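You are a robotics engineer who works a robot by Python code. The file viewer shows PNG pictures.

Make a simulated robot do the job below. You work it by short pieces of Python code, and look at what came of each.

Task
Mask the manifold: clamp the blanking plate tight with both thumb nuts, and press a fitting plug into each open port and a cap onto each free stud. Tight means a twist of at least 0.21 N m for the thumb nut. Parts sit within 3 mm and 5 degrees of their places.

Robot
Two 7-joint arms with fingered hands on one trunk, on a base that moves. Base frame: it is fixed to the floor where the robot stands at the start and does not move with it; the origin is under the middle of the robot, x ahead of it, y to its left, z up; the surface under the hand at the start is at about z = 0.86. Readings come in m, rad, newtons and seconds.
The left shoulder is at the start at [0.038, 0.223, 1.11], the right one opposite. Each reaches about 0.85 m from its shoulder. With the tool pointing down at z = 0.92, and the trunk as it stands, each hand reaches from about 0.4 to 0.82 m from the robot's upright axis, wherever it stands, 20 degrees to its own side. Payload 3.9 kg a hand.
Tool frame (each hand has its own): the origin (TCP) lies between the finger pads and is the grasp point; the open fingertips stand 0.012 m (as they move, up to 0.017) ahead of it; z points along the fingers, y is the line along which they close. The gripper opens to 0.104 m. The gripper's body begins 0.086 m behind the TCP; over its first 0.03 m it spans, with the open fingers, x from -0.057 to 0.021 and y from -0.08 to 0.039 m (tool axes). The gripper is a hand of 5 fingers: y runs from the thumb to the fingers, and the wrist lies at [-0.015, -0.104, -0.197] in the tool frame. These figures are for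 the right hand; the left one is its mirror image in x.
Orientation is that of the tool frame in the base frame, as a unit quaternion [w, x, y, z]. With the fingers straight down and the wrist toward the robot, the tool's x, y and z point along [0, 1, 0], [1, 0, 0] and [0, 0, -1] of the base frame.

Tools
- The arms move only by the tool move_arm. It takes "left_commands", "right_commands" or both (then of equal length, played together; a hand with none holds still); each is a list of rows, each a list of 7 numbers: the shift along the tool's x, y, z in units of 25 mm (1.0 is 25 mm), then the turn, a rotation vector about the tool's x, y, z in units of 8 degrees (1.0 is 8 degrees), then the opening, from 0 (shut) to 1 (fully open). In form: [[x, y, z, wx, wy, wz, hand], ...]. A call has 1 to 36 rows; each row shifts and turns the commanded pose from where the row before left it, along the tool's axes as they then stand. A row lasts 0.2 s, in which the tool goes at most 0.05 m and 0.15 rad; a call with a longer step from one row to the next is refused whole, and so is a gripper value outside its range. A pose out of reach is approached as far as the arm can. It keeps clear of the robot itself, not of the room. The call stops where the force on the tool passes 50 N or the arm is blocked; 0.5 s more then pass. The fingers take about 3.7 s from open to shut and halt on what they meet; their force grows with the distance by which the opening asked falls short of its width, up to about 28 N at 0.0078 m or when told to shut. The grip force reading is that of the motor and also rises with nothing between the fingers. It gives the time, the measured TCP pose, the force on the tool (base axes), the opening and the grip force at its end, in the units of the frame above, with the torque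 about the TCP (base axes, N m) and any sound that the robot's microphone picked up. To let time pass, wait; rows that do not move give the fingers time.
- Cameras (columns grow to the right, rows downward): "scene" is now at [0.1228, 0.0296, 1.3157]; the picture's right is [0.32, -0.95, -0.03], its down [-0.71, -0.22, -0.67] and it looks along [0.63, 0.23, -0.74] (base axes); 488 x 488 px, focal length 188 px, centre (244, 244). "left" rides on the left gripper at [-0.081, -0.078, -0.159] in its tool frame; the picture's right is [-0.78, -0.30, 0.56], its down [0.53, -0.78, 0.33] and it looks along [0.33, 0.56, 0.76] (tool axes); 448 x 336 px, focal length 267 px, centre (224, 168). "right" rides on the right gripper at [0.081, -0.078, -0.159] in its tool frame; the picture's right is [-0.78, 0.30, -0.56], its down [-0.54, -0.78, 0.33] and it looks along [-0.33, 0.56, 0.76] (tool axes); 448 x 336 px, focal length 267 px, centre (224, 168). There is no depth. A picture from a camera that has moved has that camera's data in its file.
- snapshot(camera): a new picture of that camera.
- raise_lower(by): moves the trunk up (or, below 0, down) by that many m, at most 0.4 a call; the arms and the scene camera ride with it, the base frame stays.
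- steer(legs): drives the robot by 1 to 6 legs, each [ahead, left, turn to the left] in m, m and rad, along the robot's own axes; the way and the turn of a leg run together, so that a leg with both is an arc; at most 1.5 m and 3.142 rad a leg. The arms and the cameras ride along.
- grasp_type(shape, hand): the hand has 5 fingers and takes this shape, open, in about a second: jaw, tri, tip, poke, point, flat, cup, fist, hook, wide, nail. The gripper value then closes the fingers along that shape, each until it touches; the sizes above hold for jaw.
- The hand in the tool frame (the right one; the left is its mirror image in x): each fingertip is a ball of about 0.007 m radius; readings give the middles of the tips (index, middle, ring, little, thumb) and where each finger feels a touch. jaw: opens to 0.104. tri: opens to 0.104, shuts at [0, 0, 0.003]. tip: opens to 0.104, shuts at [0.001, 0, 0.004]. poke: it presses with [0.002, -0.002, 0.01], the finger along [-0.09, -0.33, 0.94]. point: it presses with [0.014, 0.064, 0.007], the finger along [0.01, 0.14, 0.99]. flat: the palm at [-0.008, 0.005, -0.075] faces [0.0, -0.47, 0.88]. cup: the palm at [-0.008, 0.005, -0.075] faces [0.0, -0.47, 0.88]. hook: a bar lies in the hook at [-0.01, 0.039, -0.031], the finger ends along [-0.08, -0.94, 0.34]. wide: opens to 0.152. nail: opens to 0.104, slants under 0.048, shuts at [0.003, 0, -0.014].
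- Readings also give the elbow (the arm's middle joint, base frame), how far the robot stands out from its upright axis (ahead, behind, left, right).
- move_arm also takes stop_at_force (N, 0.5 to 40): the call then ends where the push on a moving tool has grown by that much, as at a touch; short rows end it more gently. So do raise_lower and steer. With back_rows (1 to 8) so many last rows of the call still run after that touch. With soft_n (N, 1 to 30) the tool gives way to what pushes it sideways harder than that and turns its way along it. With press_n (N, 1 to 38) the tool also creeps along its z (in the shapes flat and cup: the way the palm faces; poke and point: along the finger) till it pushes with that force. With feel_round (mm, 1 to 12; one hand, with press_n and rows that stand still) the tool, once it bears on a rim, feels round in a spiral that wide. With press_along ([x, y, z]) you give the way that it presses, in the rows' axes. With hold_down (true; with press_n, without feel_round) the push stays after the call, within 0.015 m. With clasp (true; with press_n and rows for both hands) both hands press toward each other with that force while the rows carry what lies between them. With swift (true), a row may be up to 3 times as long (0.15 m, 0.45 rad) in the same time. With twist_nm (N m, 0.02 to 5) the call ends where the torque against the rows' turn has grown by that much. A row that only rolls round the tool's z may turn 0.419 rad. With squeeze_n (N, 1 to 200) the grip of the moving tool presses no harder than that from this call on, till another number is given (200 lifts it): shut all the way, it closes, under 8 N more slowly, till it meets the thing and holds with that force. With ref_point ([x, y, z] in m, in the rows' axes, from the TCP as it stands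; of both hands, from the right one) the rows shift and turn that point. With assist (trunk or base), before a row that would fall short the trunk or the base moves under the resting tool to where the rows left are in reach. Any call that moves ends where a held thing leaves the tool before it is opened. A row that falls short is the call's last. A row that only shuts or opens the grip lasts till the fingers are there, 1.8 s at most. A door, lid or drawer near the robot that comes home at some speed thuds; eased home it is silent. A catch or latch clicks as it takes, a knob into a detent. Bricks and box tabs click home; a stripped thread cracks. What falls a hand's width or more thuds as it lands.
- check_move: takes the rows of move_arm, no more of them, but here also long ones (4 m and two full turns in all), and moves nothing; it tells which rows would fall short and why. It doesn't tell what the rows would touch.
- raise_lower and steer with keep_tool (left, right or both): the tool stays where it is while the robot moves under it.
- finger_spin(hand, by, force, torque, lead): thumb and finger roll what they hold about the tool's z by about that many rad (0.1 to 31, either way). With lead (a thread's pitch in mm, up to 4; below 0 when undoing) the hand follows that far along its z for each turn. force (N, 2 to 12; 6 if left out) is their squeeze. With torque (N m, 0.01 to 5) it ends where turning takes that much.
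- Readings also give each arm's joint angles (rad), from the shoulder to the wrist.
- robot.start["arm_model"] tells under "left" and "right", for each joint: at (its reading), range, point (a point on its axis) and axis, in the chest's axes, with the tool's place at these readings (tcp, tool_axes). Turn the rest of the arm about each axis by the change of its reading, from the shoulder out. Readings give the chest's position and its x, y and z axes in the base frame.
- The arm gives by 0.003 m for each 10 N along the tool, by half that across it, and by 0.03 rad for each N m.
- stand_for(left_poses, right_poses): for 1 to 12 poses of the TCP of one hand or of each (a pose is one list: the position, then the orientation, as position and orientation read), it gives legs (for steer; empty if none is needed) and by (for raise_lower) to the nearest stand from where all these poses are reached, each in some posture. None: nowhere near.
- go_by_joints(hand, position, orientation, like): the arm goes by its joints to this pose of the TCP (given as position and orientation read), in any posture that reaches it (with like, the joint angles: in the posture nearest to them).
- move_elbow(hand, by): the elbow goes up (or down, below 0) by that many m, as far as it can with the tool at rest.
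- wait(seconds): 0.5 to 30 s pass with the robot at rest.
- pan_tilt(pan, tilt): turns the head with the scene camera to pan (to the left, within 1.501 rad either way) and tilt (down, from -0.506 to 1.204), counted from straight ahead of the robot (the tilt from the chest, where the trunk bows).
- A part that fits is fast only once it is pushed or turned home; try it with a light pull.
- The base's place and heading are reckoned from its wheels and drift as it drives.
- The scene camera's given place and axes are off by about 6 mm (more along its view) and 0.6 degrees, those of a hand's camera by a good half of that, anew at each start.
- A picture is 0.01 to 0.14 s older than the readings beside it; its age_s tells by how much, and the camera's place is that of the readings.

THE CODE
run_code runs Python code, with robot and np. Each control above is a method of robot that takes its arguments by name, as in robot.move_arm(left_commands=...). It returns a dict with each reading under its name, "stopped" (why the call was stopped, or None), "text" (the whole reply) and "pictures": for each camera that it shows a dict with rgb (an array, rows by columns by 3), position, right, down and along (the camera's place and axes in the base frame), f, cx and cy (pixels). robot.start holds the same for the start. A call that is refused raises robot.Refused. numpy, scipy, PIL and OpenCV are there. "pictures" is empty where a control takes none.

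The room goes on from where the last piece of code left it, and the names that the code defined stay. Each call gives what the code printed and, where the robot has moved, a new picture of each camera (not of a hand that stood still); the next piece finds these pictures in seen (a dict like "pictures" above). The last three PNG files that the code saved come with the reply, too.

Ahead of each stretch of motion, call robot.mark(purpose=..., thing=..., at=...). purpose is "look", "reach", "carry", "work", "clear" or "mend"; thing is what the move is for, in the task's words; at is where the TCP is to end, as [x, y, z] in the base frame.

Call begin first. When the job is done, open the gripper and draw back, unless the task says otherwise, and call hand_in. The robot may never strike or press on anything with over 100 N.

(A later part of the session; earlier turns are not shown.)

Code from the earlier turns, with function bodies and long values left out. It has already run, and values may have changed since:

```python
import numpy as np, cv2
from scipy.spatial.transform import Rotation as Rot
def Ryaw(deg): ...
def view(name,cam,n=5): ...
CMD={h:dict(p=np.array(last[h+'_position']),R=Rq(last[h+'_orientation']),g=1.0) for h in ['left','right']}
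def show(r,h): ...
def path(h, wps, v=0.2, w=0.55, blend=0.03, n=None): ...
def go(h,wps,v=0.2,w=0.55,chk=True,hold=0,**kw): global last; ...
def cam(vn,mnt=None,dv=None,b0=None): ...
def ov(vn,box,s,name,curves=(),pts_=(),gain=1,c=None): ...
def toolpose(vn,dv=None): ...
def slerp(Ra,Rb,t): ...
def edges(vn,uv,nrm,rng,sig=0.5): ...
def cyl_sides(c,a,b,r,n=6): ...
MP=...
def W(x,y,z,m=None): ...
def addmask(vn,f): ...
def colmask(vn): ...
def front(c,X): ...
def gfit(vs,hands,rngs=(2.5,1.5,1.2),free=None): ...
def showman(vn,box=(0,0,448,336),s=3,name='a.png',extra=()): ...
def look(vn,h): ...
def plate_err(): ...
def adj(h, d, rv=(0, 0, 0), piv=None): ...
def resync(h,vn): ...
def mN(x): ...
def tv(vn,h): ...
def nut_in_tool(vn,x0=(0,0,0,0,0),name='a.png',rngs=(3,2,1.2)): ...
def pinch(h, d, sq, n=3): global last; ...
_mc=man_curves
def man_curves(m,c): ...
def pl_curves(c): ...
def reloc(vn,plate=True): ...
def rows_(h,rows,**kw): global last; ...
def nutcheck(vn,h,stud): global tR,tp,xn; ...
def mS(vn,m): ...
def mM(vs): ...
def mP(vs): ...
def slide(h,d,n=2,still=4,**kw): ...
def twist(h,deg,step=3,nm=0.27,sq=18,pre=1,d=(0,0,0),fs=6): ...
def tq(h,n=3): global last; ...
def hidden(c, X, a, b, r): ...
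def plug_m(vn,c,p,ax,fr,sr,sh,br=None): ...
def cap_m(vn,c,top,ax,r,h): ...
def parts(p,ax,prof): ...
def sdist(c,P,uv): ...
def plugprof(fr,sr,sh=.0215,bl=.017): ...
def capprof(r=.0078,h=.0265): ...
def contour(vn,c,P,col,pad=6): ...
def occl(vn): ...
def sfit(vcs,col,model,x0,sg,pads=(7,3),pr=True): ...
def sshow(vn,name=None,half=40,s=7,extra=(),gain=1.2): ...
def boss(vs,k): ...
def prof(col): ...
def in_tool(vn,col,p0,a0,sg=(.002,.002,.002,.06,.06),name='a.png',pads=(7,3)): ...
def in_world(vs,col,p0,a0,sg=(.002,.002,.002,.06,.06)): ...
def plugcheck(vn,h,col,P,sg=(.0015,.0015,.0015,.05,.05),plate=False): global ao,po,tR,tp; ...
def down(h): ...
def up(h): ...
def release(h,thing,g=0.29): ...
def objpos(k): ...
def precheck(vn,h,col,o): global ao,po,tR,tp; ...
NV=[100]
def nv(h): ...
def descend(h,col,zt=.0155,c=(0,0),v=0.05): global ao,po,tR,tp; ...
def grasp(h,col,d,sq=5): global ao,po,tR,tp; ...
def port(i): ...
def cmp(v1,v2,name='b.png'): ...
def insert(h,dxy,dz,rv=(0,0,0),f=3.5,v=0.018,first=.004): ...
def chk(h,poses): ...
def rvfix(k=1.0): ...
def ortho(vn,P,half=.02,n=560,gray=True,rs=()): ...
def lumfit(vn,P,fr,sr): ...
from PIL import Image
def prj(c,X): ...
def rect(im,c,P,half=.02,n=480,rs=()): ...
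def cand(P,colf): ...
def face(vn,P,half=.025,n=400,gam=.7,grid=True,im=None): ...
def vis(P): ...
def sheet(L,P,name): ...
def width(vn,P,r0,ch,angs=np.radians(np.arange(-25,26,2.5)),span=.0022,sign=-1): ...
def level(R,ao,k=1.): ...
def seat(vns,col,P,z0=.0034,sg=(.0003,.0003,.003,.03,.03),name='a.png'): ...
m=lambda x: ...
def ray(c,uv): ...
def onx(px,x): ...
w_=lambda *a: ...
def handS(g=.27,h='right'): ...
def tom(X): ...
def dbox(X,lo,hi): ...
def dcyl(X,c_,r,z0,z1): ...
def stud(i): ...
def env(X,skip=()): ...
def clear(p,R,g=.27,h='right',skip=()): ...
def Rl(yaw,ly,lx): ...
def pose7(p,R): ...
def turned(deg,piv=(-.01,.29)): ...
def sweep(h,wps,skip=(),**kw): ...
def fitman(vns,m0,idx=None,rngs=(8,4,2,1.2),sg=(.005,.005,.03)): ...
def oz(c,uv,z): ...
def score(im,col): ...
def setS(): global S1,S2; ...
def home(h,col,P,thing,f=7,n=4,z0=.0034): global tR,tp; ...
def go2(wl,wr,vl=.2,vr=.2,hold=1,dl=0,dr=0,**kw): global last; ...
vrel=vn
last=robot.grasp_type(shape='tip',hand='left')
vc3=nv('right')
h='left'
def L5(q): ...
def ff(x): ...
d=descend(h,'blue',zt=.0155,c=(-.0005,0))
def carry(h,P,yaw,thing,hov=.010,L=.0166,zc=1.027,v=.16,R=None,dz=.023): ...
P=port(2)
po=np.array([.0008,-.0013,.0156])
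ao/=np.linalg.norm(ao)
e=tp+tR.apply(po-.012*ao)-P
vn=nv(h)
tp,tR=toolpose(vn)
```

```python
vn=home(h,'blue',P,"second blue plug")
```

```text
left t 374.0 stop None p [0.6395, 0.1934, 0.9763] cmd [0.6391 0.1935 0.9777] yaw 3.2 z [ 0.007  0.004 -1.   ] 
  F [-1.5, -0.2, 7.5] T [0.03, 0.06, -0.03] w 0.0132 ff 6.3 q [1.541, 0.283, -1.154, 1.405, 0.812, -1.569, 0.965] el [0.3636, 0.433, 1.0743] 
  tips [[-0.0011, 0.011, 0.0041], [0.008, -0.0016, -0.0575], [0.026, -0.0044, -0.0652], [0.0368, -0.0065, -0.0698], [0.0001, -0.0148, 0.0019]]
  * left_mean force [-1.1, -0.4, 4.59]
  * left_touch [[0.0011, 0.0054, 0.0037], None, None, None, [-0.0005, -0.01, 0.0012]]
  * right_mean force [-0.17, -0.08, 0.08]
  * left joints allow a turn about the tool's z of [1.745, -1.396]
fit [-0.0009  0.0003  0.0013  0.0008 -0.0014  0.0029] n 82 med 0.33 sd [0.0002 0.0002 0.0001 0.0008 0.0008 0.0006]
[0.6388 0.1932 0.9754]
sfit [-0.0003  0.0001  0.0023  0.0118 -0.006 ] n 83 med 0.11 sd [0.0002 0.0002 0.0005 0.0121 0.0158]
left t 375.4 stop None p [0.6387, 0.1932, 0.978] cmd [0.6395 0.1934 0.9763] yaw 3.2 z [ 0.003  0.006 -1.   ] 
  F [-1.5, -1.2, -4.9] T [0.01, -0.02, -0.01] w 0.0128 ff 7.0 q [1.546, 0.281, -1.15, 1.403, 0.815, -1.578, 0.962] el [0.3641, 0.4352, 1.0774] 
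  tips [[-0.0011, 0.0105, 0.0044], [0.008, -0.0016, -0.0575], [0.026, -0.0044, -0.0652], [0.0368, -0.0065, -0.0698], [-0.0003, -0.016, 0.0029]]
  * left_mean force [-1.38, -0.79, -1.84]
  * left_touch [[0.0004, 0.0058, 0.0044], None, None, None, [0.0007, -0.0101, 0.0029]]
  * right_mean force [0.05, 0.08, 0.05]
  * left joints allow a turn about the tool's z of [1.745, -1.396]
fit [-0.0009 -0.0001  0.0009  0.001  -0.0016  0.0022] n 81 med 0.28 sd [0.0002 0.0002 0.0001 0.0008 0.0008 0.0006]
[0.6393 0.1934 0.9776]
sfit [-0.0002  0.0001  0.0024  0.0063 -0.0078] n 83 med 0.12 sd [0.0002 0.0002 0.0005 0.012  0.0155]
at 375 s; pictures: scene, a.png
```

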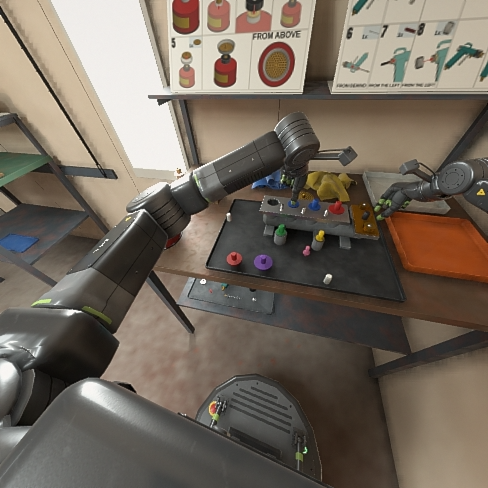

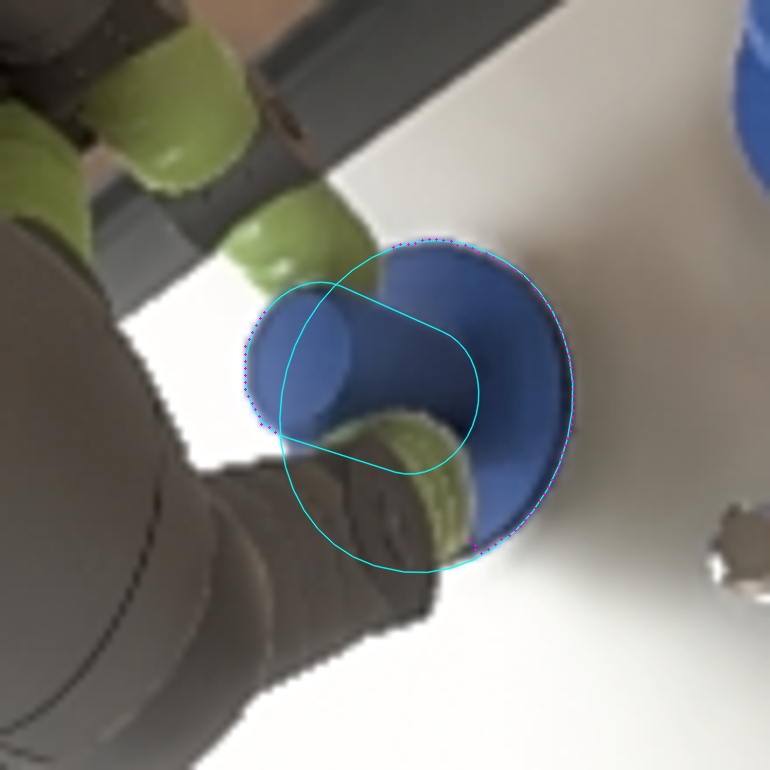

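```python
resync(h,vn);release(h,"second blue plug",.29)
vn=nv(h);view(vn,h);reloc(vn,False);seat([vn],'blue',P,name=None);resync(h,vn);vlb=vn
o=objpos('red1');p0=CMD[h]['p'].copy();pg=o+[0,0,.0155+.028];dd=(pg-p0)[:2]
wps=[(np.r_[p0[:2],1.015],None,None),(np.r_[p0[:2]+.4*dd,1.012],Ryaw(6),None),(pg+[0,0,.015],Ryaw(10),None),(pg,None,None)];sweep(h,wps,v=.17)
robot.mark(purpose="reach",thing="second red plug",at=list(o+[0,0,.0155]))
go(h,wps,v=.17,hold=1)
o=precheck(nv(h),h,'red',o)
```

```text
left t 377.8 stop None p [0.6386, 0.1929, 0.9778] cmd [0.639  0.1933 0.9778] yaw 3.2 z [ 0.001  0.004 -1.   ] 
  F [-0.2, -0.5, -0.2] T [0.02, 0.02, 0.05] w 0.0315 ff 0.1 q [1.546, 0.279, -1.15, 1.403, 0.815, -1.578, 0.962] el [0.3641, 0.4352, 1.0774] 
  tips [[0.0009, 0.022, 0.0038], [0.0085, -0.0048, -0.0492], [0.025, -0.0066, -0.0575], [0.0366, -0.008, -0.0642], [0.0005, -0.0242, 0.0031]]
  * left_mean force [-0.27, 0.2, -0.41]
  * right_mean force [0.09, 0.07, 0.01]
  * left joints allow a turn about the tool's z of [1.745, -1.396]
fit [-0.0009 -0.0001  0.0009  0.0011 -0.0016  0.0023] n 81 med 0.34 sd [0.0002 0.0002 0.0001 0.0008 0.0008 0.0006]
sfit [-0.0001  0.      0.0022  0.0017  0.0111] n 105 med 0.11 sd [0.0002 0.0002 0.0003 0.0065 0.0076]
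11 ['6 plug2', '6 plug2', '10 plug2', '19 plug2', '19 plug2', '22 plug2', '28 stud1', '24 stud1', '25 stud1', '32 stud1', '36 body', '35 body', '39 body', '45 body', '53 body', '62 body', '72 body', '65 tray', '56 tray', '47 tray', '43 tray', '39 tray']
left t 380.9 stop None p [0.4376, 0.3145, 0.9246] cmd [0.4373 0.3132 0.924 ] yaw 10.1 z [ 0.004 -0.008 -1.   ] 
  F [0.2, 0.6, 0.0] T [-0.01, -0.01, 0.0] w 0.0317 ff 0.1 q [1.34, 0.862, -1.133, 2.344, 0.878, -1.78, 1.396] el [0.2544, 0.593, 1.0402] 
  tips [[0.0009, 0.022, 0.0038], [0.0085, -0.0043, -0.0488], [0.0245, -0.0076, -0.0546], [0.0351, -0.0079, -0.0624], [0.0005, -0.0242, 0.0031]]
  * left joints allow a turn about the tool's z of [4.363, -1.571]
sfit [0.4364 0.3114 0.8808] n 131 med 0.39 sd [0.0002 0.0002 0.0004]
  obj [0.4364 0.3114 0.8808] tcp [0.4362 0.3129 0.924 ] in tool [-0.0012 -0.0002  0.0433]
at 381 s; pictures: scene, left, a.png
```

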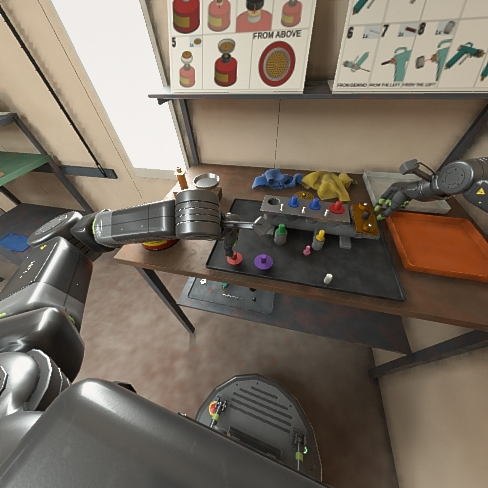

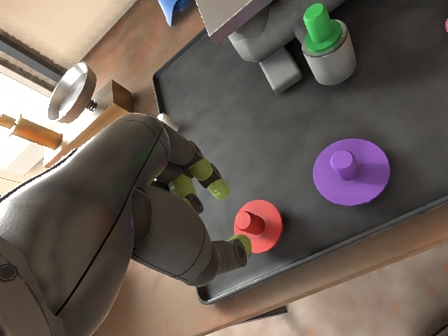

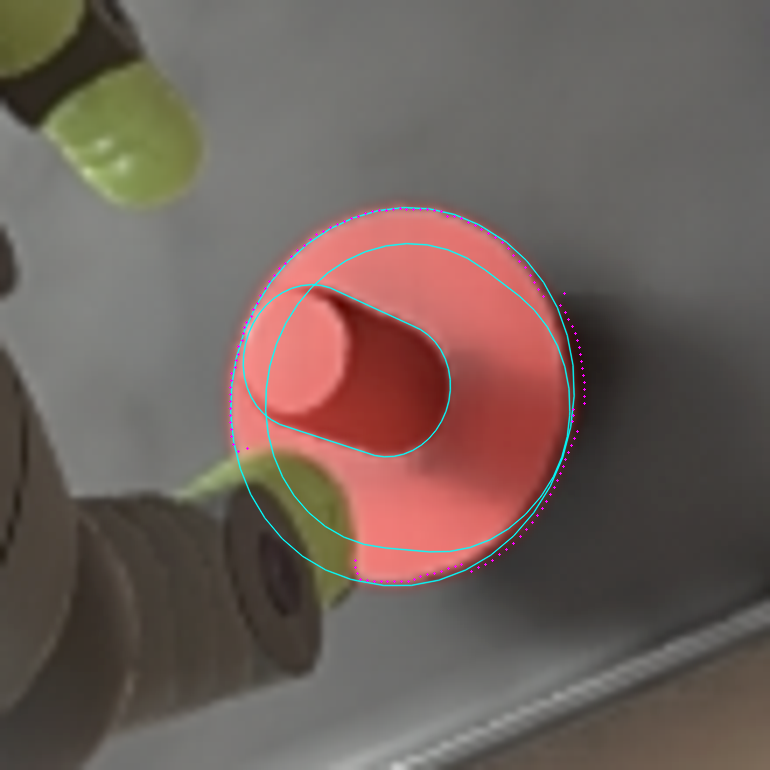

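```python
d=descend(h,'red',zt=.015,c=(-.0002,0));print(d)
grasp(h,'red',d,sq=5)
```

```text
left t 382.3 stop None p [0.439, 0.3123, 0.8953] cmd [0.4374 0.3121 0.8958] yaw 10.1 z [-0.001 -0.004 -1.   ] 
  F [-0.9, 0.6, 0.1] T [-0.02, -0.02, -0.03] w 0.0317 ff 0.1 q [1.278, 0.864, -1.176, 2.339, 0.791, -1.737, 1.405] el [0.25, 0.5917, 1.0263] 
  tips [[0.0009, 0.022, 0.0038], [0.0085, -0.0043, -0.0488], [0.0245, -0.0076, -0.0546], [0.0351, -0.0079, -0.0624], [0.0005, -0.0242, 0.0031]]
  * left joints allow a turn about the tool's z of [4.363, -1.396]
sfit [ 0.0014 -0.0008  0.0152 -0.0024 -0.0025] n 127 med 0.22 sd [0.0002 0.0002 0.0004 0.0042 0.0042]
  at the tips [ 0.0014 -0.0008  0.0035] h 0.0117 axis [-0.0024 -0.0025 -1.    ]
[ 0.0016 -0.0008  0.0002]
left t 384.5 stop None p [0.4366, 0.3134, 0.8955] cmd [0.4363 0.3135 0.8958] yaw 10.1 z [-0.001 -0.004 -1.   ] 
  F [-0.1, 0.1, 0.3] T [0.01, 0.01, -0.02] w 0.0121 ff 5.3 q [1.274, 0.869, -1.175, 2.344, 0.791, -1.737, 1.405] el [0.2489, 0.5953, 1.0267] 
  tips [[-0.0008, 0.011, 0.0048], [0.0089, -0.0034, -0.0549], [0.0247, -0.007, -0.0618], [0.0358, -0.007, -0.0686], [0.0004, -0.0148, 0.0037]]
  * left_mean force [-0.26, -0.02, -0.23]
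  * left_touch [[-0.0017, 0.0072, 0.0045], None, None, None, [0.0006, -0.0085, 0.003]]
  * right_mean force [-0.05, 0.13, 0.02]
  * left joints allow a turn about the tool's z of [4.363, -1.396]
sfit [-0.0005 -0.001   0.0145 -0.0026 -0.0032] n 113 med 0.19 sd [0.0002 0.0002 0.0004 0.0103 0.0093]
  at the tips [-0.0005 -0.0011  0.0035] h 0.0110 axis [-0.0026 -0.0032 -1.    ]
at 385 s; pictures: scene, left, a.png
```

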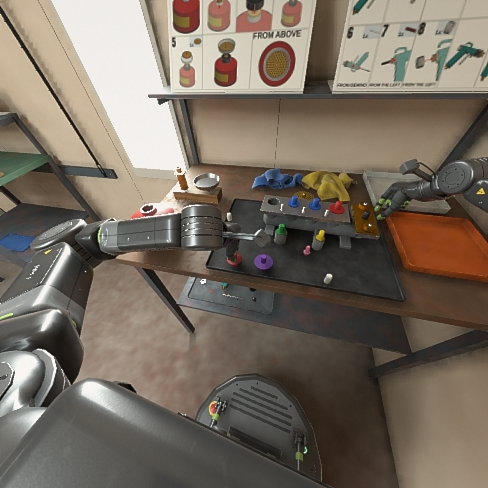

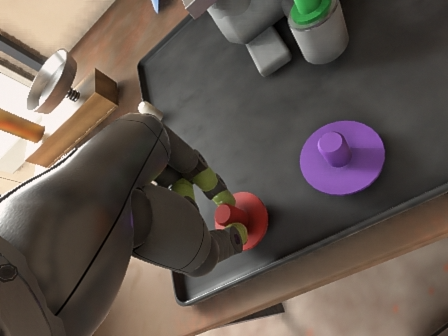

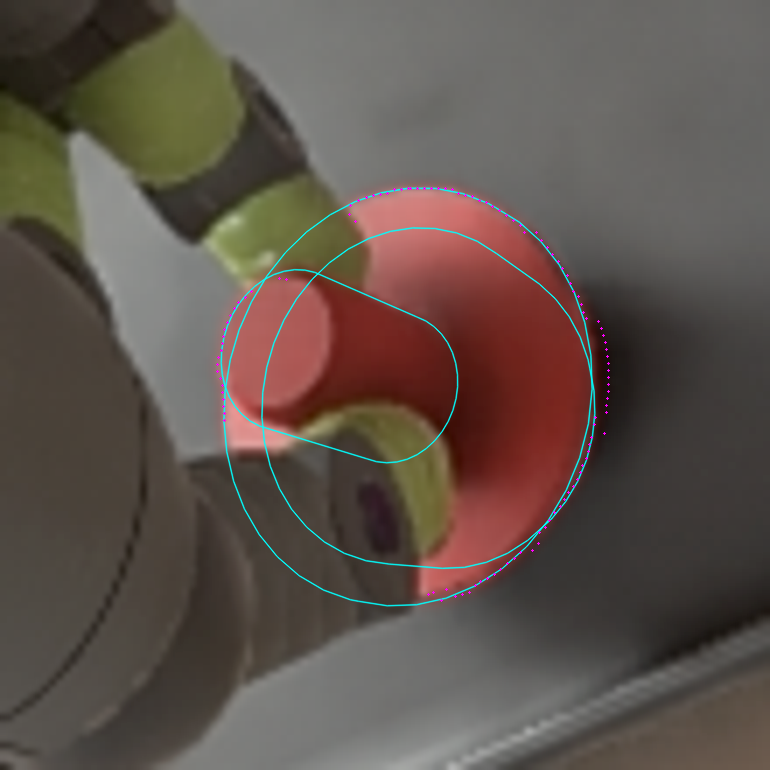

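```python
vg=h+str(NV[0]);P=port(1);carry(h,P,5,"second red plug",v=.17)
vn=nv(h);po0,ao0=po.copy(),ao.copy();e=plugcheck(vn,h,'red',P)
def cmpl(v1,v2,name='b.png'): Image.fromarray(np.hstack([ov(v,(200,175,290,265),8,None,gain=1.3) for v in(v1,v2)])).save(name)
cmpl(vg,vn)
```

```text
left t 387.1 stop None p [0.6336, 0.2551, 0.9984] cmd [0.6325 0.256  0.9986] yaw 5.3 z [-0.001 -0.004 -1.   ] 
  F [-0.1, -0.1, 0.4] T [0.03, 0.01, -0.02] w 0.0121 ff 4.2 q [1.613, 0.447, -1.185, 1.485, 0.932, -1.566, 0.962] el [0.3478, 0.4841, 1.0972] 
  tips [[-0.0016, 0.0117, 0.0038], [0.0094, -0.0022, -0.0568], [0.0252, -0.0053, -0.0644], [0.036, -0.0067, -0.0702], [0.0004, -0.0148, 0.0037]]
  * left_touch [[-0.0012, 0.0074, 0.0038], None, None, None, [-0.0009, -0.0086, 0.0032]]
  * left joints allow a turn about the tool's z of [1.92, -1.571]
fit [-0.0008 -0.0002  0.0003  0.0015 -0.0007  0.0023] n 82 med 0.35 sd [0.0002 0.0002 0.0002 0.0009 0.0009 0.0007]
sfit [-0.0005 -0.0007  0.0162  0.0928  0.0191] n 114 med 0.51 sd [0.0002 0.0003 0.0007 0.015  0.0103]
  at the tips [ 0.0006 -0.0004  0.0035] h 0.0128 axis [ 0.0924  0.019  -0.9955]
  top [ 0.0001 -0.0002  0.0248] axis [0.0094 0.0964 0.9953] tip [-0.     -0.0018  0.0083] tcp [0.6323 0.256  0.9985]
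at 387 s; pictures: scene, left, a.png, b.png
```

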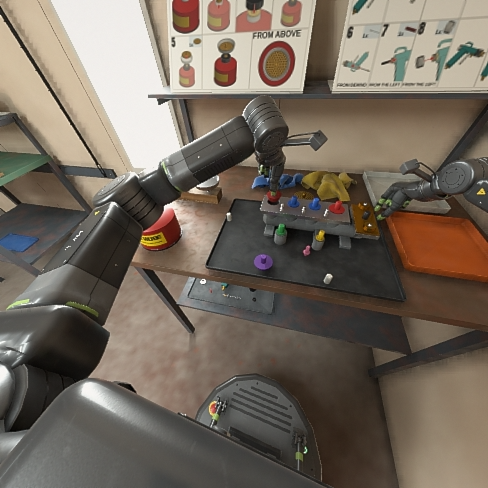

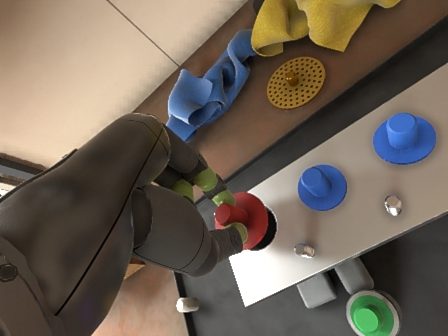

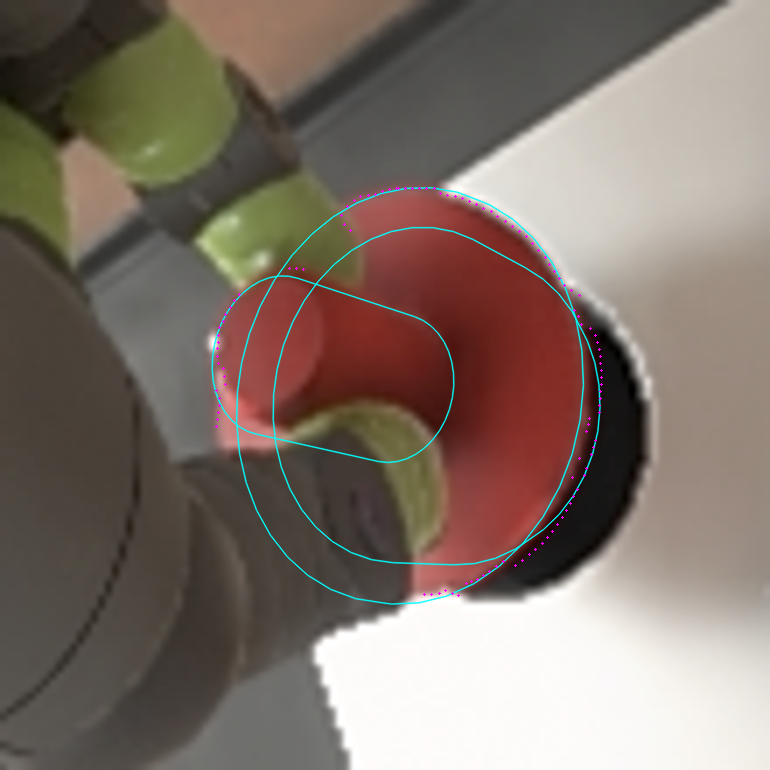

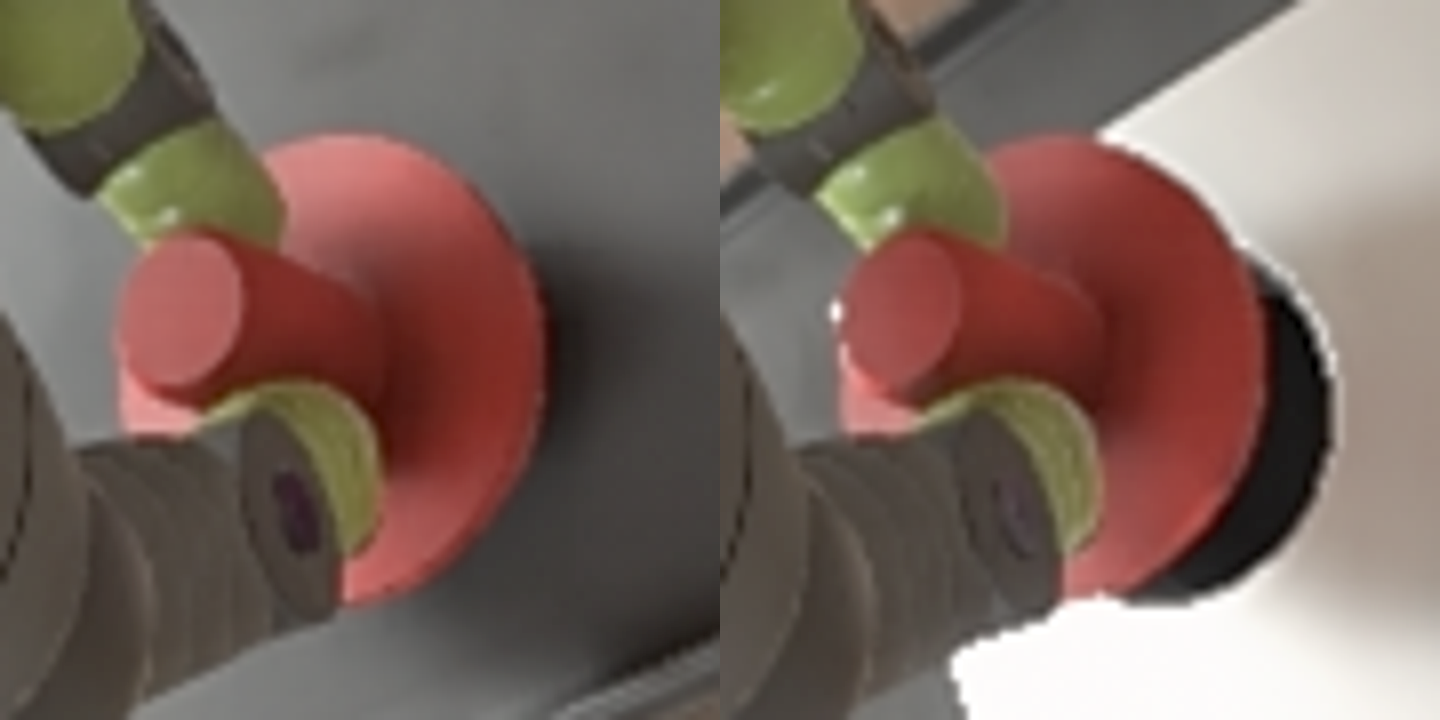

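```python
po,ao=po0+[.0003,0,.0003],ao0
e=tp+tR.apply(po-.012*ao)-P;print(e,tR.apply(ao))
robot.mark(purpose="work",thing="second red plug",at=list(CMD[h]['p']-[0,0,.023]))
insert(h,(-e[0]-.0004,-e[1]),e[2]+.0086+.004,rv=rvfix(.5),f=3.5,first=.006)
snapd='snap' in str(last.get('heard'))
vn=nv(h);view(vn,h);reloc(vn,False);tp,tR=toolpose(vn);print(tp);seat([vn],'red',P)
if snapd: vn=home(h,'red',P,"second red plug")
```

```text
[-0.0002  0.0001  0.0143] [-0.0042 -0.0002  1.    ]
left t 389.4 stop stopped in row 9 (left hand): the force on the tool changed by as much as was asked; the commanded pose now lies on the row's line, as far along as the tool got p [0.6331, 0.256, 0.9765] cmd [0.6324 0.2559 0.9717] yaw 5.3 z [-0.001 -0.004 -1.   ] 
  F [0.8, -1.2, 0.1] T [0.02, -0.01, 0.0] w 0.0101 ff 5.2 q [1.585, 0.463, -1.218, 1.508, 0.916, -1.527, 0.986] el [0.3438, 0.4871, 1.0861] 
  tips [[-0.0009, 0.0109, 0.004], [0.0094, -0.0022, -0.0568], [0.0252, -0.0053, -0.0644], [0.036, -0.0067, -0.0702], [-0.0012, -0.0149, 0.0027]]
  * left_touch [[-0.0017, 0.0058, 0.0041], None, None, None, [-0.0004, -0.0106, 0.0029]]
  * left joints allow a turn about the tool's z of [1.92, -1.745]
  * heard snap
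  * stopped in row 9 (left hand) the force on the tool changed by as much as was asked; the commanded pose now lies on the row's line, as far along as the tool got
fit [-0.0009 -0.0002  0.0003  0.0016 -0.0006  0.0023] n 61 med 0.3 sd [0.0002 0.0002 0.0002 0.0009 0.0009 0.0007]
[0.6317 0.2557 0.9771]
sfit [-0.0003 -0.0002  0.0025 -0.0102 -0.0021] n 108 med 0.19 sd [0.0002 0.0002 0.0004 0.011  0.0117]
left t 390.3 stop None p [0.6328, 0.2571, 0.9753] cmd [0.6331 0.256  0.9765] yaw 5.4 z [ 0.005 -0.007 -1.   ] 
  F [-1.2, -0.3, 6.3] T [-0.02, 0.02, 0.01] w 0.0119 ff 6.6 q [1.578, 0.463, -1.218, 1.51, 0.909, -1.52, 0.99] el [0.3441, 0.4887, 1.0857] 
  tips [[-0.0009, 0.0109, 0.004], [0.0095, -0.0028, -0.0578], [0.0248, -0.0046, -0.0653], [0.0368, -0.0057, -0.0697], [0.0003, -0.0146, 0.0025]]
  * left_mean force [-1.53, -0.36, 3.34]
  * left_touch [[-0.0016, 0.0053, 0.0042], None, None, None, [-0.0013, -0.0104, 0.0029]]
  * right_mean force [0.15, -0.33, 0.06]
  * left joints allow a turn about the tool's z of [1.92, -1.745]
fit [-0.0002  0.0002 -0.0001  0.0007  0.0001  0.0024] n 63 med 0.37 sd [0.0002 0.0002 0.0002 0.0009 0.0009 0.0008]
[0.6316 0.2558 0.975 ]
sfit [-0.0004  0.0001  0.0022 -0.0015  0.0004] n 111 med 0.11 sd [0.0002 0.0002 0.0004 0.0102 0.0082]
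left t 391.7 stop None p [0.634, 0.2557, 0.9759] cmd [0.6328 0.2571 0.9753] yaw 5.3 z [-0.001 -0.004 -1.   ] 
  F [-0.9, -1.4, -4.5] T [-0.02, -0.04, -0.02] w 0.0113 ff 6.3 q [1.581, 0.463, -1.215, 1.51, 0.913, -1.531, 0.988] el [0.3456, 0.4845, 1.085] 
  tips [[-0.0009, 0.0109, 0.004], [0.0095, -0.0028, -0.0578], [0.0248, -0.0046, -0.0653], [0.0368, -0.0057, -0.0697], [0.0003, -0.0146, 0.0025]]
  * left_mean force [-1.5, -0.59, -1.56]
  * left_touch [[-0.001, 0.0065, 0.0038], None, None, None, [-0.0009, -0.01, 0.0027]]
  * right_mean force [0.13, -0.06, 0.09]
  * left joints allow a turn about the tool's z of [1.92, -1.745]
fit [-0.0006  0.0008  0.0004  0.0009 -0.0005  0.0026] n 63 med 0.41 sd [0.0002 0.0002 0.0002 0.0009 0.0009 0.0008]
[0.632  0.256  0.9765]
sfit [-0.0003  0.0001  0.0021  0.0005  0.0013] n 110 med 0.15 sd [0.0002 0.0002 0.0004 0.0097 0.0113]
at 392 s; pictures: scene, left, a.png
```

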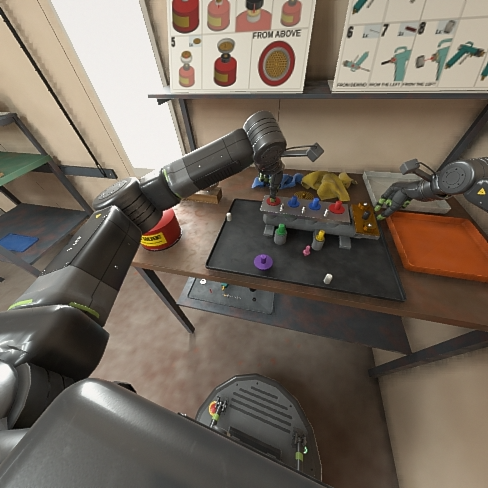

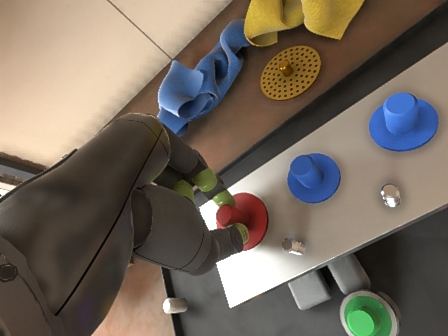

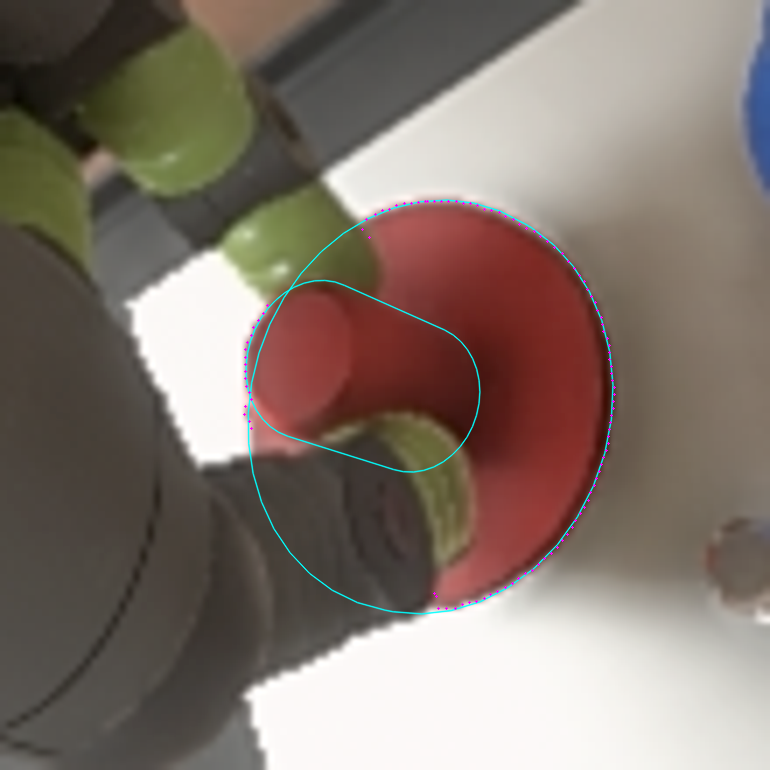

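```python
def tri2(obs):
    A=np.zeros((3,3));b=np.zeros(3)
    for v,uv in obs:
        c=cam(v);d=ray(c,uv);d/=np.linalg.norm(d);M=np.eye(3)-np.outer(d,d);A+=M;b+=M@c['position']
    return np.linalg.solve(A,b)
print('dish',tri2([('left2',np.array([680,405])/3),('left139',np.array([265,320])/3)]))
q=tri2([('left2',np.array([785,420])/3),('left139',np.array([411,274])/3)]);print('block corner',q,oz(cam('left2'),np.array([580,585])/3,q[2]))
vlr=vn
o3=precheck(vc3,'right','cap',objpos('cap3'))
def capfit(vs,o):
    return sfit([(v,cam(v)) for v in vs],'cap',lambda x:parts(x[:3],[0,0,1],capprof(x[3],x[4])),[*o,.0078,.027],[.003,.003,.0005,.001,.001])
capfit([vc3],o3);capfit([vrel],objpos('cap2'));capfit(['right116'],objpos('cap2'));capfit([vlr],objpos('cap1'))
Image.fromarray(np.hstack([face(vc3,o3-[0,0,.013],gam=1),face('right116',objpos('cap2')-[0,0,.013],gam=1),face(vlr,objpos('cap1')-[0,0,.013],gam=1),face('right118',stud(2)-[0,0,.01],gam=1)])).save('b.png')
```

```text
dish [0.6944 0.5321 0.9468]
block corner [0.6743 0.4709 0.9239] [0.6321 0.6513 0.9239]
sfit [ 0.7379 -0.0577  0.8915] n 65 med 0.14 sd [0.0002 0.0001 0.0005]
  obj [ 0.7379 -0.0577  0.8915] tcp [ 0.7392 -0.0675  0.9147] in tool [ 0.0035 -0.0004  0.025 ]
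sfit [ 0.7378 -0.0577  0.8915  0.0079  0.0272] n 65 med 0.08 sd [0.0002 0.0001 0.0005 0.0001 0.0007]
sfit [0.4592 0.0539 0.8912 0.0076 0.028 ] n 67 med 0.07 sd [0.0003 0.0004 0.0005 0.0001 0.0004]
sfit [0.4588 0.0535 0.8913 0.0077 0.028 ] n 95 med 0.09 sd [0.0001 0.0006 0.0005 0.0001 0.0003]
sfit [0.604  0.4047 0.8912 0.0079 0.0272] n 36 med 0.21 sd [0.0002 0.0012 0.0005 0.0001 0.001 ]
at 392 s; pictures: a.png, b.png
```

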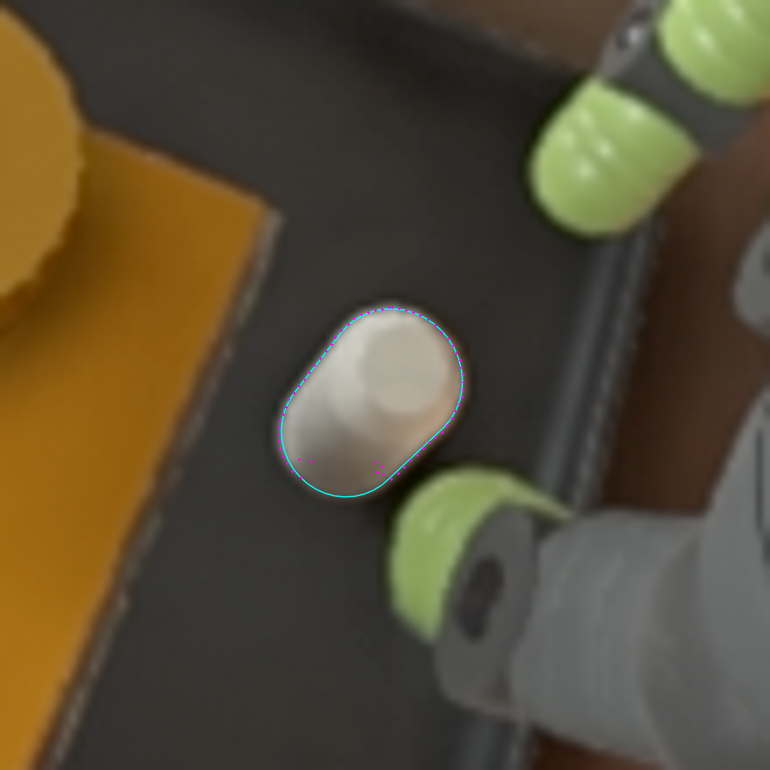

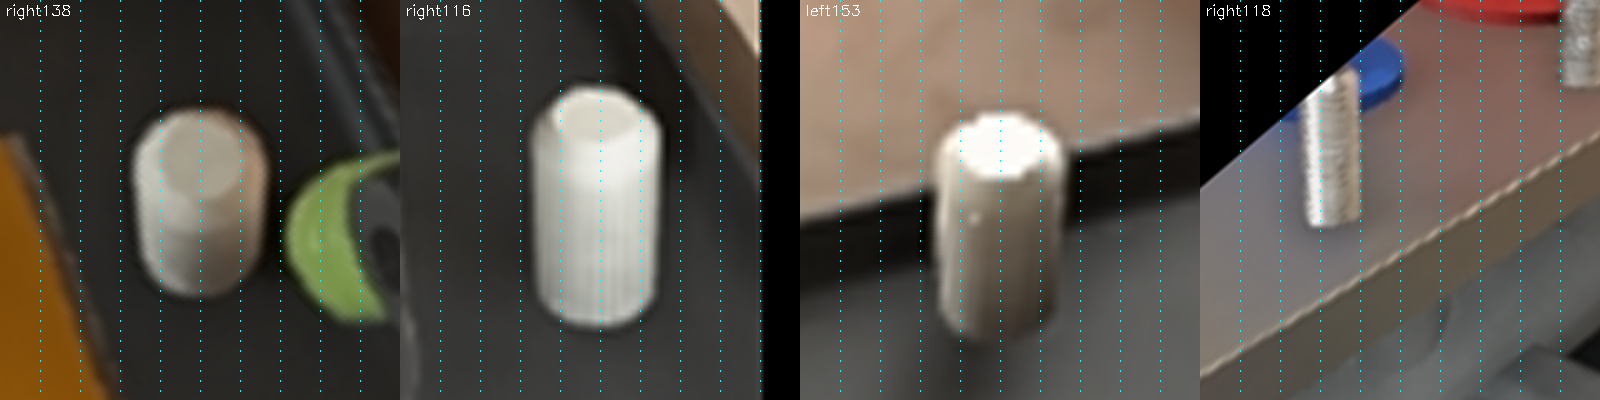

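```python
h='left';resync(h,vlr);release(h,"second red plug",.28)
vn=nv(h);view(vn,h);reloc(vn,False);seat([vn],'red',port(1),name=None);resync(h,vn);vlr2=vn
o1=np.array([.604,.4052,.8912]);p0=CMD[h]['p'].copy();pg=o1+[0,0,-.0065+.030];dd=(pg-p0)[:2]
wl=[(np.r_[p0[:2],1.012],None,None),(np.r_[p0[:2]+.45*dd,1.005],None,None),(pg+[0,0,.015],Ryaw(5),None),(pg,None,None)];sweep(h,wl,v=.16)
tp,tR=toolpose(vc3);dR=Rot.from_rotvec([0,np.radians(-3),0]);tR2=tR*dR;tg=o3-[0,0,.010]-tR2.apply([.0005,0,.0035]);print(clear(tg,tR2,.28,skip=('cap3','tray')))
p=CMD['right']['p']+tg-tp;R2=CMD['right']['R']*dR
wr=[(p-R2.apply([0,0,.013]),R2,None),(p,None,None)]
robot.mark(purpose="reach",thing="caps",at=list(tg))
go2(wl,wr,vl=.16,vr=.04,hold=1)
vc1=nv('left');o1=precheck(vc1,'left','cap',o1);Image.open('a.png').save('b.png')
h='right';vn=nv(h);tp,tR=tv(vn,h);po,ao=in_tool(vn,'cap',tR.inv().apply(o3-tp),tR.inv().apply([0,0,1]),sg=(.002,.002,.0008,.005,.005))
d=po-.010*ao-[.0005,0,.0035];print(d)
```

```text
left t 394.3 stop None p [0.6338, 0.2558, 0.9757] cmd [0.633  0.2558 0.9762] yaw 5.3 z [-0.001 -0.004 -1.   ] 
  F [0.8, 0.2, 0.0] T [-0.01, 0.0, -0.01] w 0.0291 ff 0.1 q [1.581, 0.463, -1.215, 1.508, 0.913, -1.529, 0.986] el [0.3456, 0.4845, 1.085] 
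  tips [[0.0001, 0.0225, 0.0037], [0.0081, -0.004, -0.048], [0.0252, -0.0069, -0.0564], [0.0361, -0.0095, -0.0629], [0.0002, -0.0228, 0.0031]]
  * left_mean force [-0.14, -0.12, -0.37]
  * right_mean force [-0.09, 0.08, -0.06]
  * left joints allow a turn about the tool's z of [1.92, -1.745]
fit [-0.0005  0.0007  0.0001  0.001  -0.0005  0.0029] n 60 med 0.36 sd [0.0002 0.0002 0.0002 0.0009 0.0009 0.0008]
sfit [-0.0004 -0.      0.0024 -0.0029 -0.003 ] n 123 med 0.13 sd [0.0002 0.0001 0.0003 0.0076 0.007 ]
9 ['5 plug1', '5 plug1', '9 plug1', '18 plug1', '23 plug1', '31 plug1', '40 body', '45 body', '48 body', '54 body', '59 body', '63 body', '59 cap1', '46 cap1', '35 cap1', '24 cap1', '20 cap1', '17 cap1']
(np.float64(0.014260324653005316), 'bins', 12)
left t 396.7 stop None p [0.6051, 0.4065, 0.9156] cmd [0.604  0.4052 0.9147] yaw 4.8 z [-0.003 -0.    -1.   ] 
  F [0.3, -0.5, -0.2] T [0.01, -0.01, -0.02] w 0.0291 ff 0.1 q [1.4, 0.857, -1.157, 1.676, 0.951, -1.335, 0.803] el [0.2617, 0.5933, 1.0513] 
  tips [[0.0001, 0.0225, 0.0037], [0.0081, -0.004, -0.048], [0.0255, -0.0071, -0.0551], [0.037, -0.0081, -0.0617], [0.0002, -0.0228, 0.0031]]
  * left joints allow a turn about the tool's z of [2.094, -2.269]
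  * right joints allow a turn about the tool's z of [1.222, -0.175]
right t 396.7 stop None p [0.736, -0.0578, 0.8848] cmd [ 0.7381 -0.0574  0.8847] yaw 5.0 z [-0.017  0.215 -0.977] 
  F [-0.1, -0.1, 0.1] T [-0.02, 0.0, 0.02] w 0.0262 ff 0.0 q [1.676, 0.593, -1.688, 1.052, -1.632, 0.801, -2.601] el [0.3608, -0.2505, 1.1042] 
  tips [[0.0, 0.0218, 0.0036], [-0.0087, -0.0035, -0.0464], [-0.0251, -0.0071, -0.0557], [-0.0365, -0.0088, -0.0623], [-0.0001, -0.0224, 0.0033]]
  * left joints allow a turn about the tool's z of [2.094, -2.269]
  * right joints allow a turn about the tool's z of [1.222, -0.175]
sfit [0.6035 0.4043 0.8911] n 74 med 0.19 sd [0.0002 0.0003 0.0005]
  obj [0.6035 0.4043 0.8911] tcp [0.6022 0.4067 0.9158] in tool [-0.0025  0.0012  0.0247]
sfit [ 0.0028  0.0007 -0.0072  0.2223  0.002 ] n 69 med 0.12 sd [0.0003 0.0003 0.0006 0.0042 0.0046]
  at the tips [0.0004 0.0007 0.0035] h -0.0110 axis [ 0.217   0.002  -0.9762]
[ 0.0001  0.0007 -0.001 ]
at 397 s; pictures: scene, right, left, b.png, a.png
```

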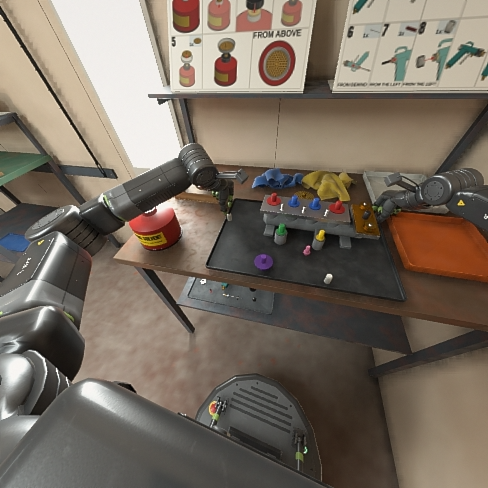

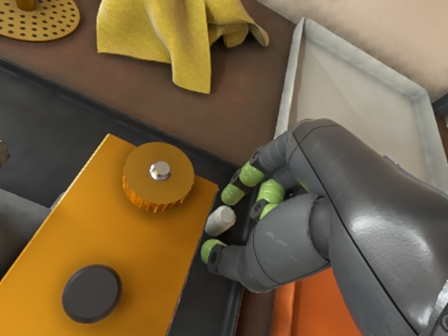

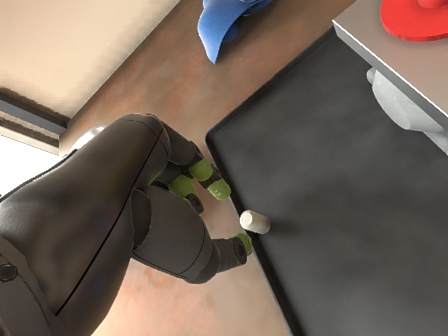

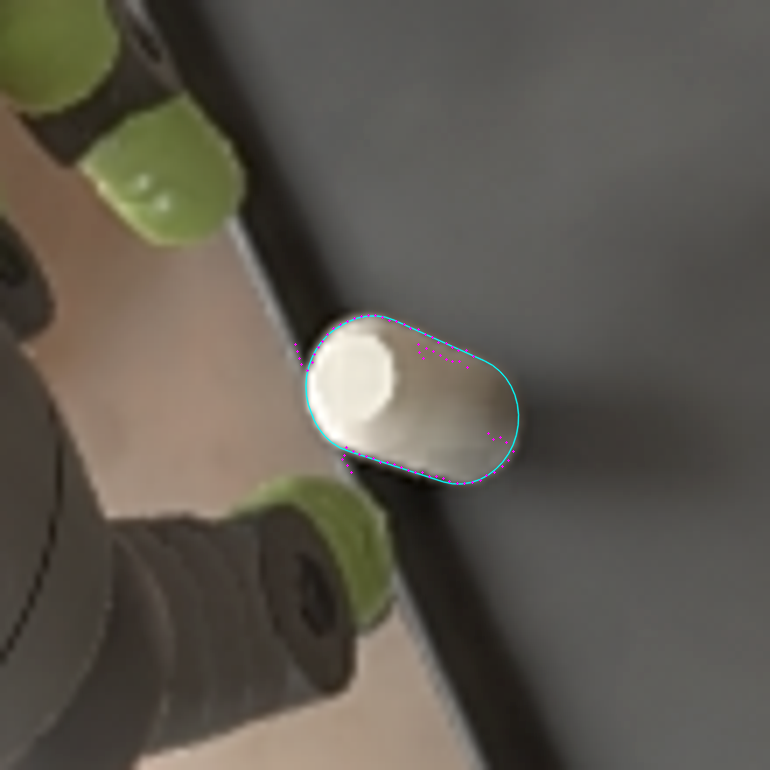

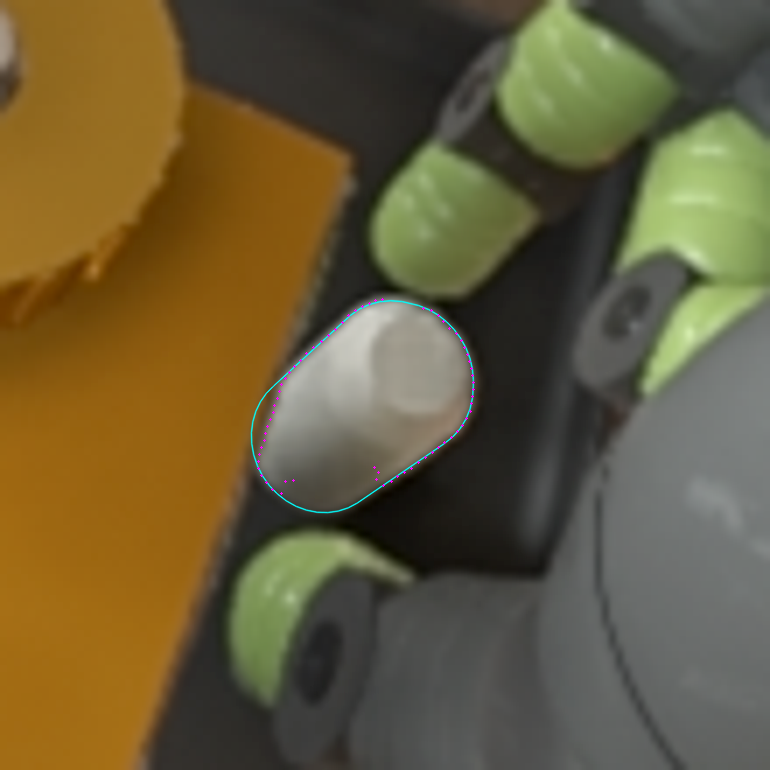

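```python
vpre=vn;poR,aoR=po.copy(),ao.copy()
tpl,tRl=toolpose(vc1);tg=o1-[0,0,.010]-tRl.apply([-.0003,-.0005,.0035]);p=CMD['left']['p']+tg-tpl
a,ea=path('left',[(p+[0,0,.014],None,None),(p,None,None)],.05);n=10
a+=[[0]*6+[ea['g']]]*(n-len(a));b=[[0,.001/.025,0,0,0,0,0]]+[[0]*7]*(n-1)
last=robot.move_arm(left_commands=a,right_commands=b,squeeze_n=5);CMD['left']=ea;CMD['right']['p']=CMD['right']['p']+CMD['right']['R'].apply([0,.001,0]);CMD['right']['g']=0;show(last,'left');show(last,'right')
vc1=nv('left');tpl,tRl=tv(vc1,'left');poL,aoL=in_tool(vc1,'cap',tRl.inv().apply(o1-tpl),tRl.inv().apply([0,0,1]),sg=(.002,.002,.0008,.005,.005),name='b.png')
vn=nv(h);tp,tR=tv(vn,h);po,ao=in_tool(vn,'cap',poR-[0,.001,0],aoR,sg=(.002,.002,.0008,.04,.04));vg=vn
```

```text
left t 398.9 stop None p [0.6055, 0.4045, 0.886] cmd [0.6058 0.4032 0.8835] yaw 4.8 z [-0.003 -0.    -1.   ] 
  F [-0.5, 0.5, -0.3] T [-0.03, -0.01, 0.03] w 0.0291 ff 0.1 q [1.344, 0.848, -1.171, 1.665, 0.904, -1.283, 0.82] el [0.2584, 0.5896, 1.0396] 
  tips [[0.0001, 0.0225, 0.0037], [0.0081, -0.004, -0.048], [0.0255, -0.0071, -0.0551], [0.037, -0.0081, -0.0617], [0.0002, -0.0228, 0.0031]]
  * left_mean force [0.06, -0.19, -0.03]
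  * right_mean force [0.17, 0.27, 0.03]
  * right_touch [[0.0014, 0.0067, 0.0034], None, None, None, [0.0008, -0.0082, 0.0031]]
  * left joints allow a turn about the tool's z of [1.92, -2.269]
  * right joints allow a turn about the tool's z of [1.222, -0.175]
right t 398.9 stop None p [0.737, -0.0578, 0.8842] cmd [ 0.7391 -0.0573  0.8847] yaw 5.0 z [-0.017  0.215 -0.977] 
  F [0.7, -0.6, 0.2] T [-0.02, -0.03, 0.01] w 0.0085 ff 4.8 q [1.674, 0.588, -1.686, 1.044, -1.63, 0.801, -2.606] el [0.3599, -0.2482, 1.1012] 
  tips [[0.0006, 0.0106, 0.0041], [-0.0089, -0.0021, -0.0573], [-0.0254, -0.0059, -0.0639], [-0.0361, -0.0061, -0.0687], [0.0002, -0.0127, 0.0031]]
  * left_mean force [0.06, -0.19, -0.03]
  * right_mean force [0.17, 0.27, 0.03]
  * right_touch [[0.0014, 0.0067, 0.0034], None, None, None, [0.0008, -0.0082, 0.0031]]
  * left joints allow a turn about the tool's z of [1.92, -2.269]
  * right joints allow a turn about the tool's z of [1.222, -0.175]
sfit [-0.0001 -0.001  -0.0063  0.0025 -0.0035] n 86 med 0.26 sd [0.0003 0.0003 0.0006 0.0045 0.0043]
  at the tips [-0.0001 -0.0009  0.0035] h -0.0098 axis [ 0.0025 -0.0035 -1.    ]
sfit [ 0.0033  0.0004 -0.0074  0.2665  0.0057] n 45 med 0.28 sd [0.0004 0.0005 0.0007 0.0118 0.0211]
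  at the tips [0.0004 0.0004 0.0035] h -0.0112 axis [ 0.2575  0.0055 -0.9663]
at 399 s; pictures: scene, right, left, b.png, a.png
```

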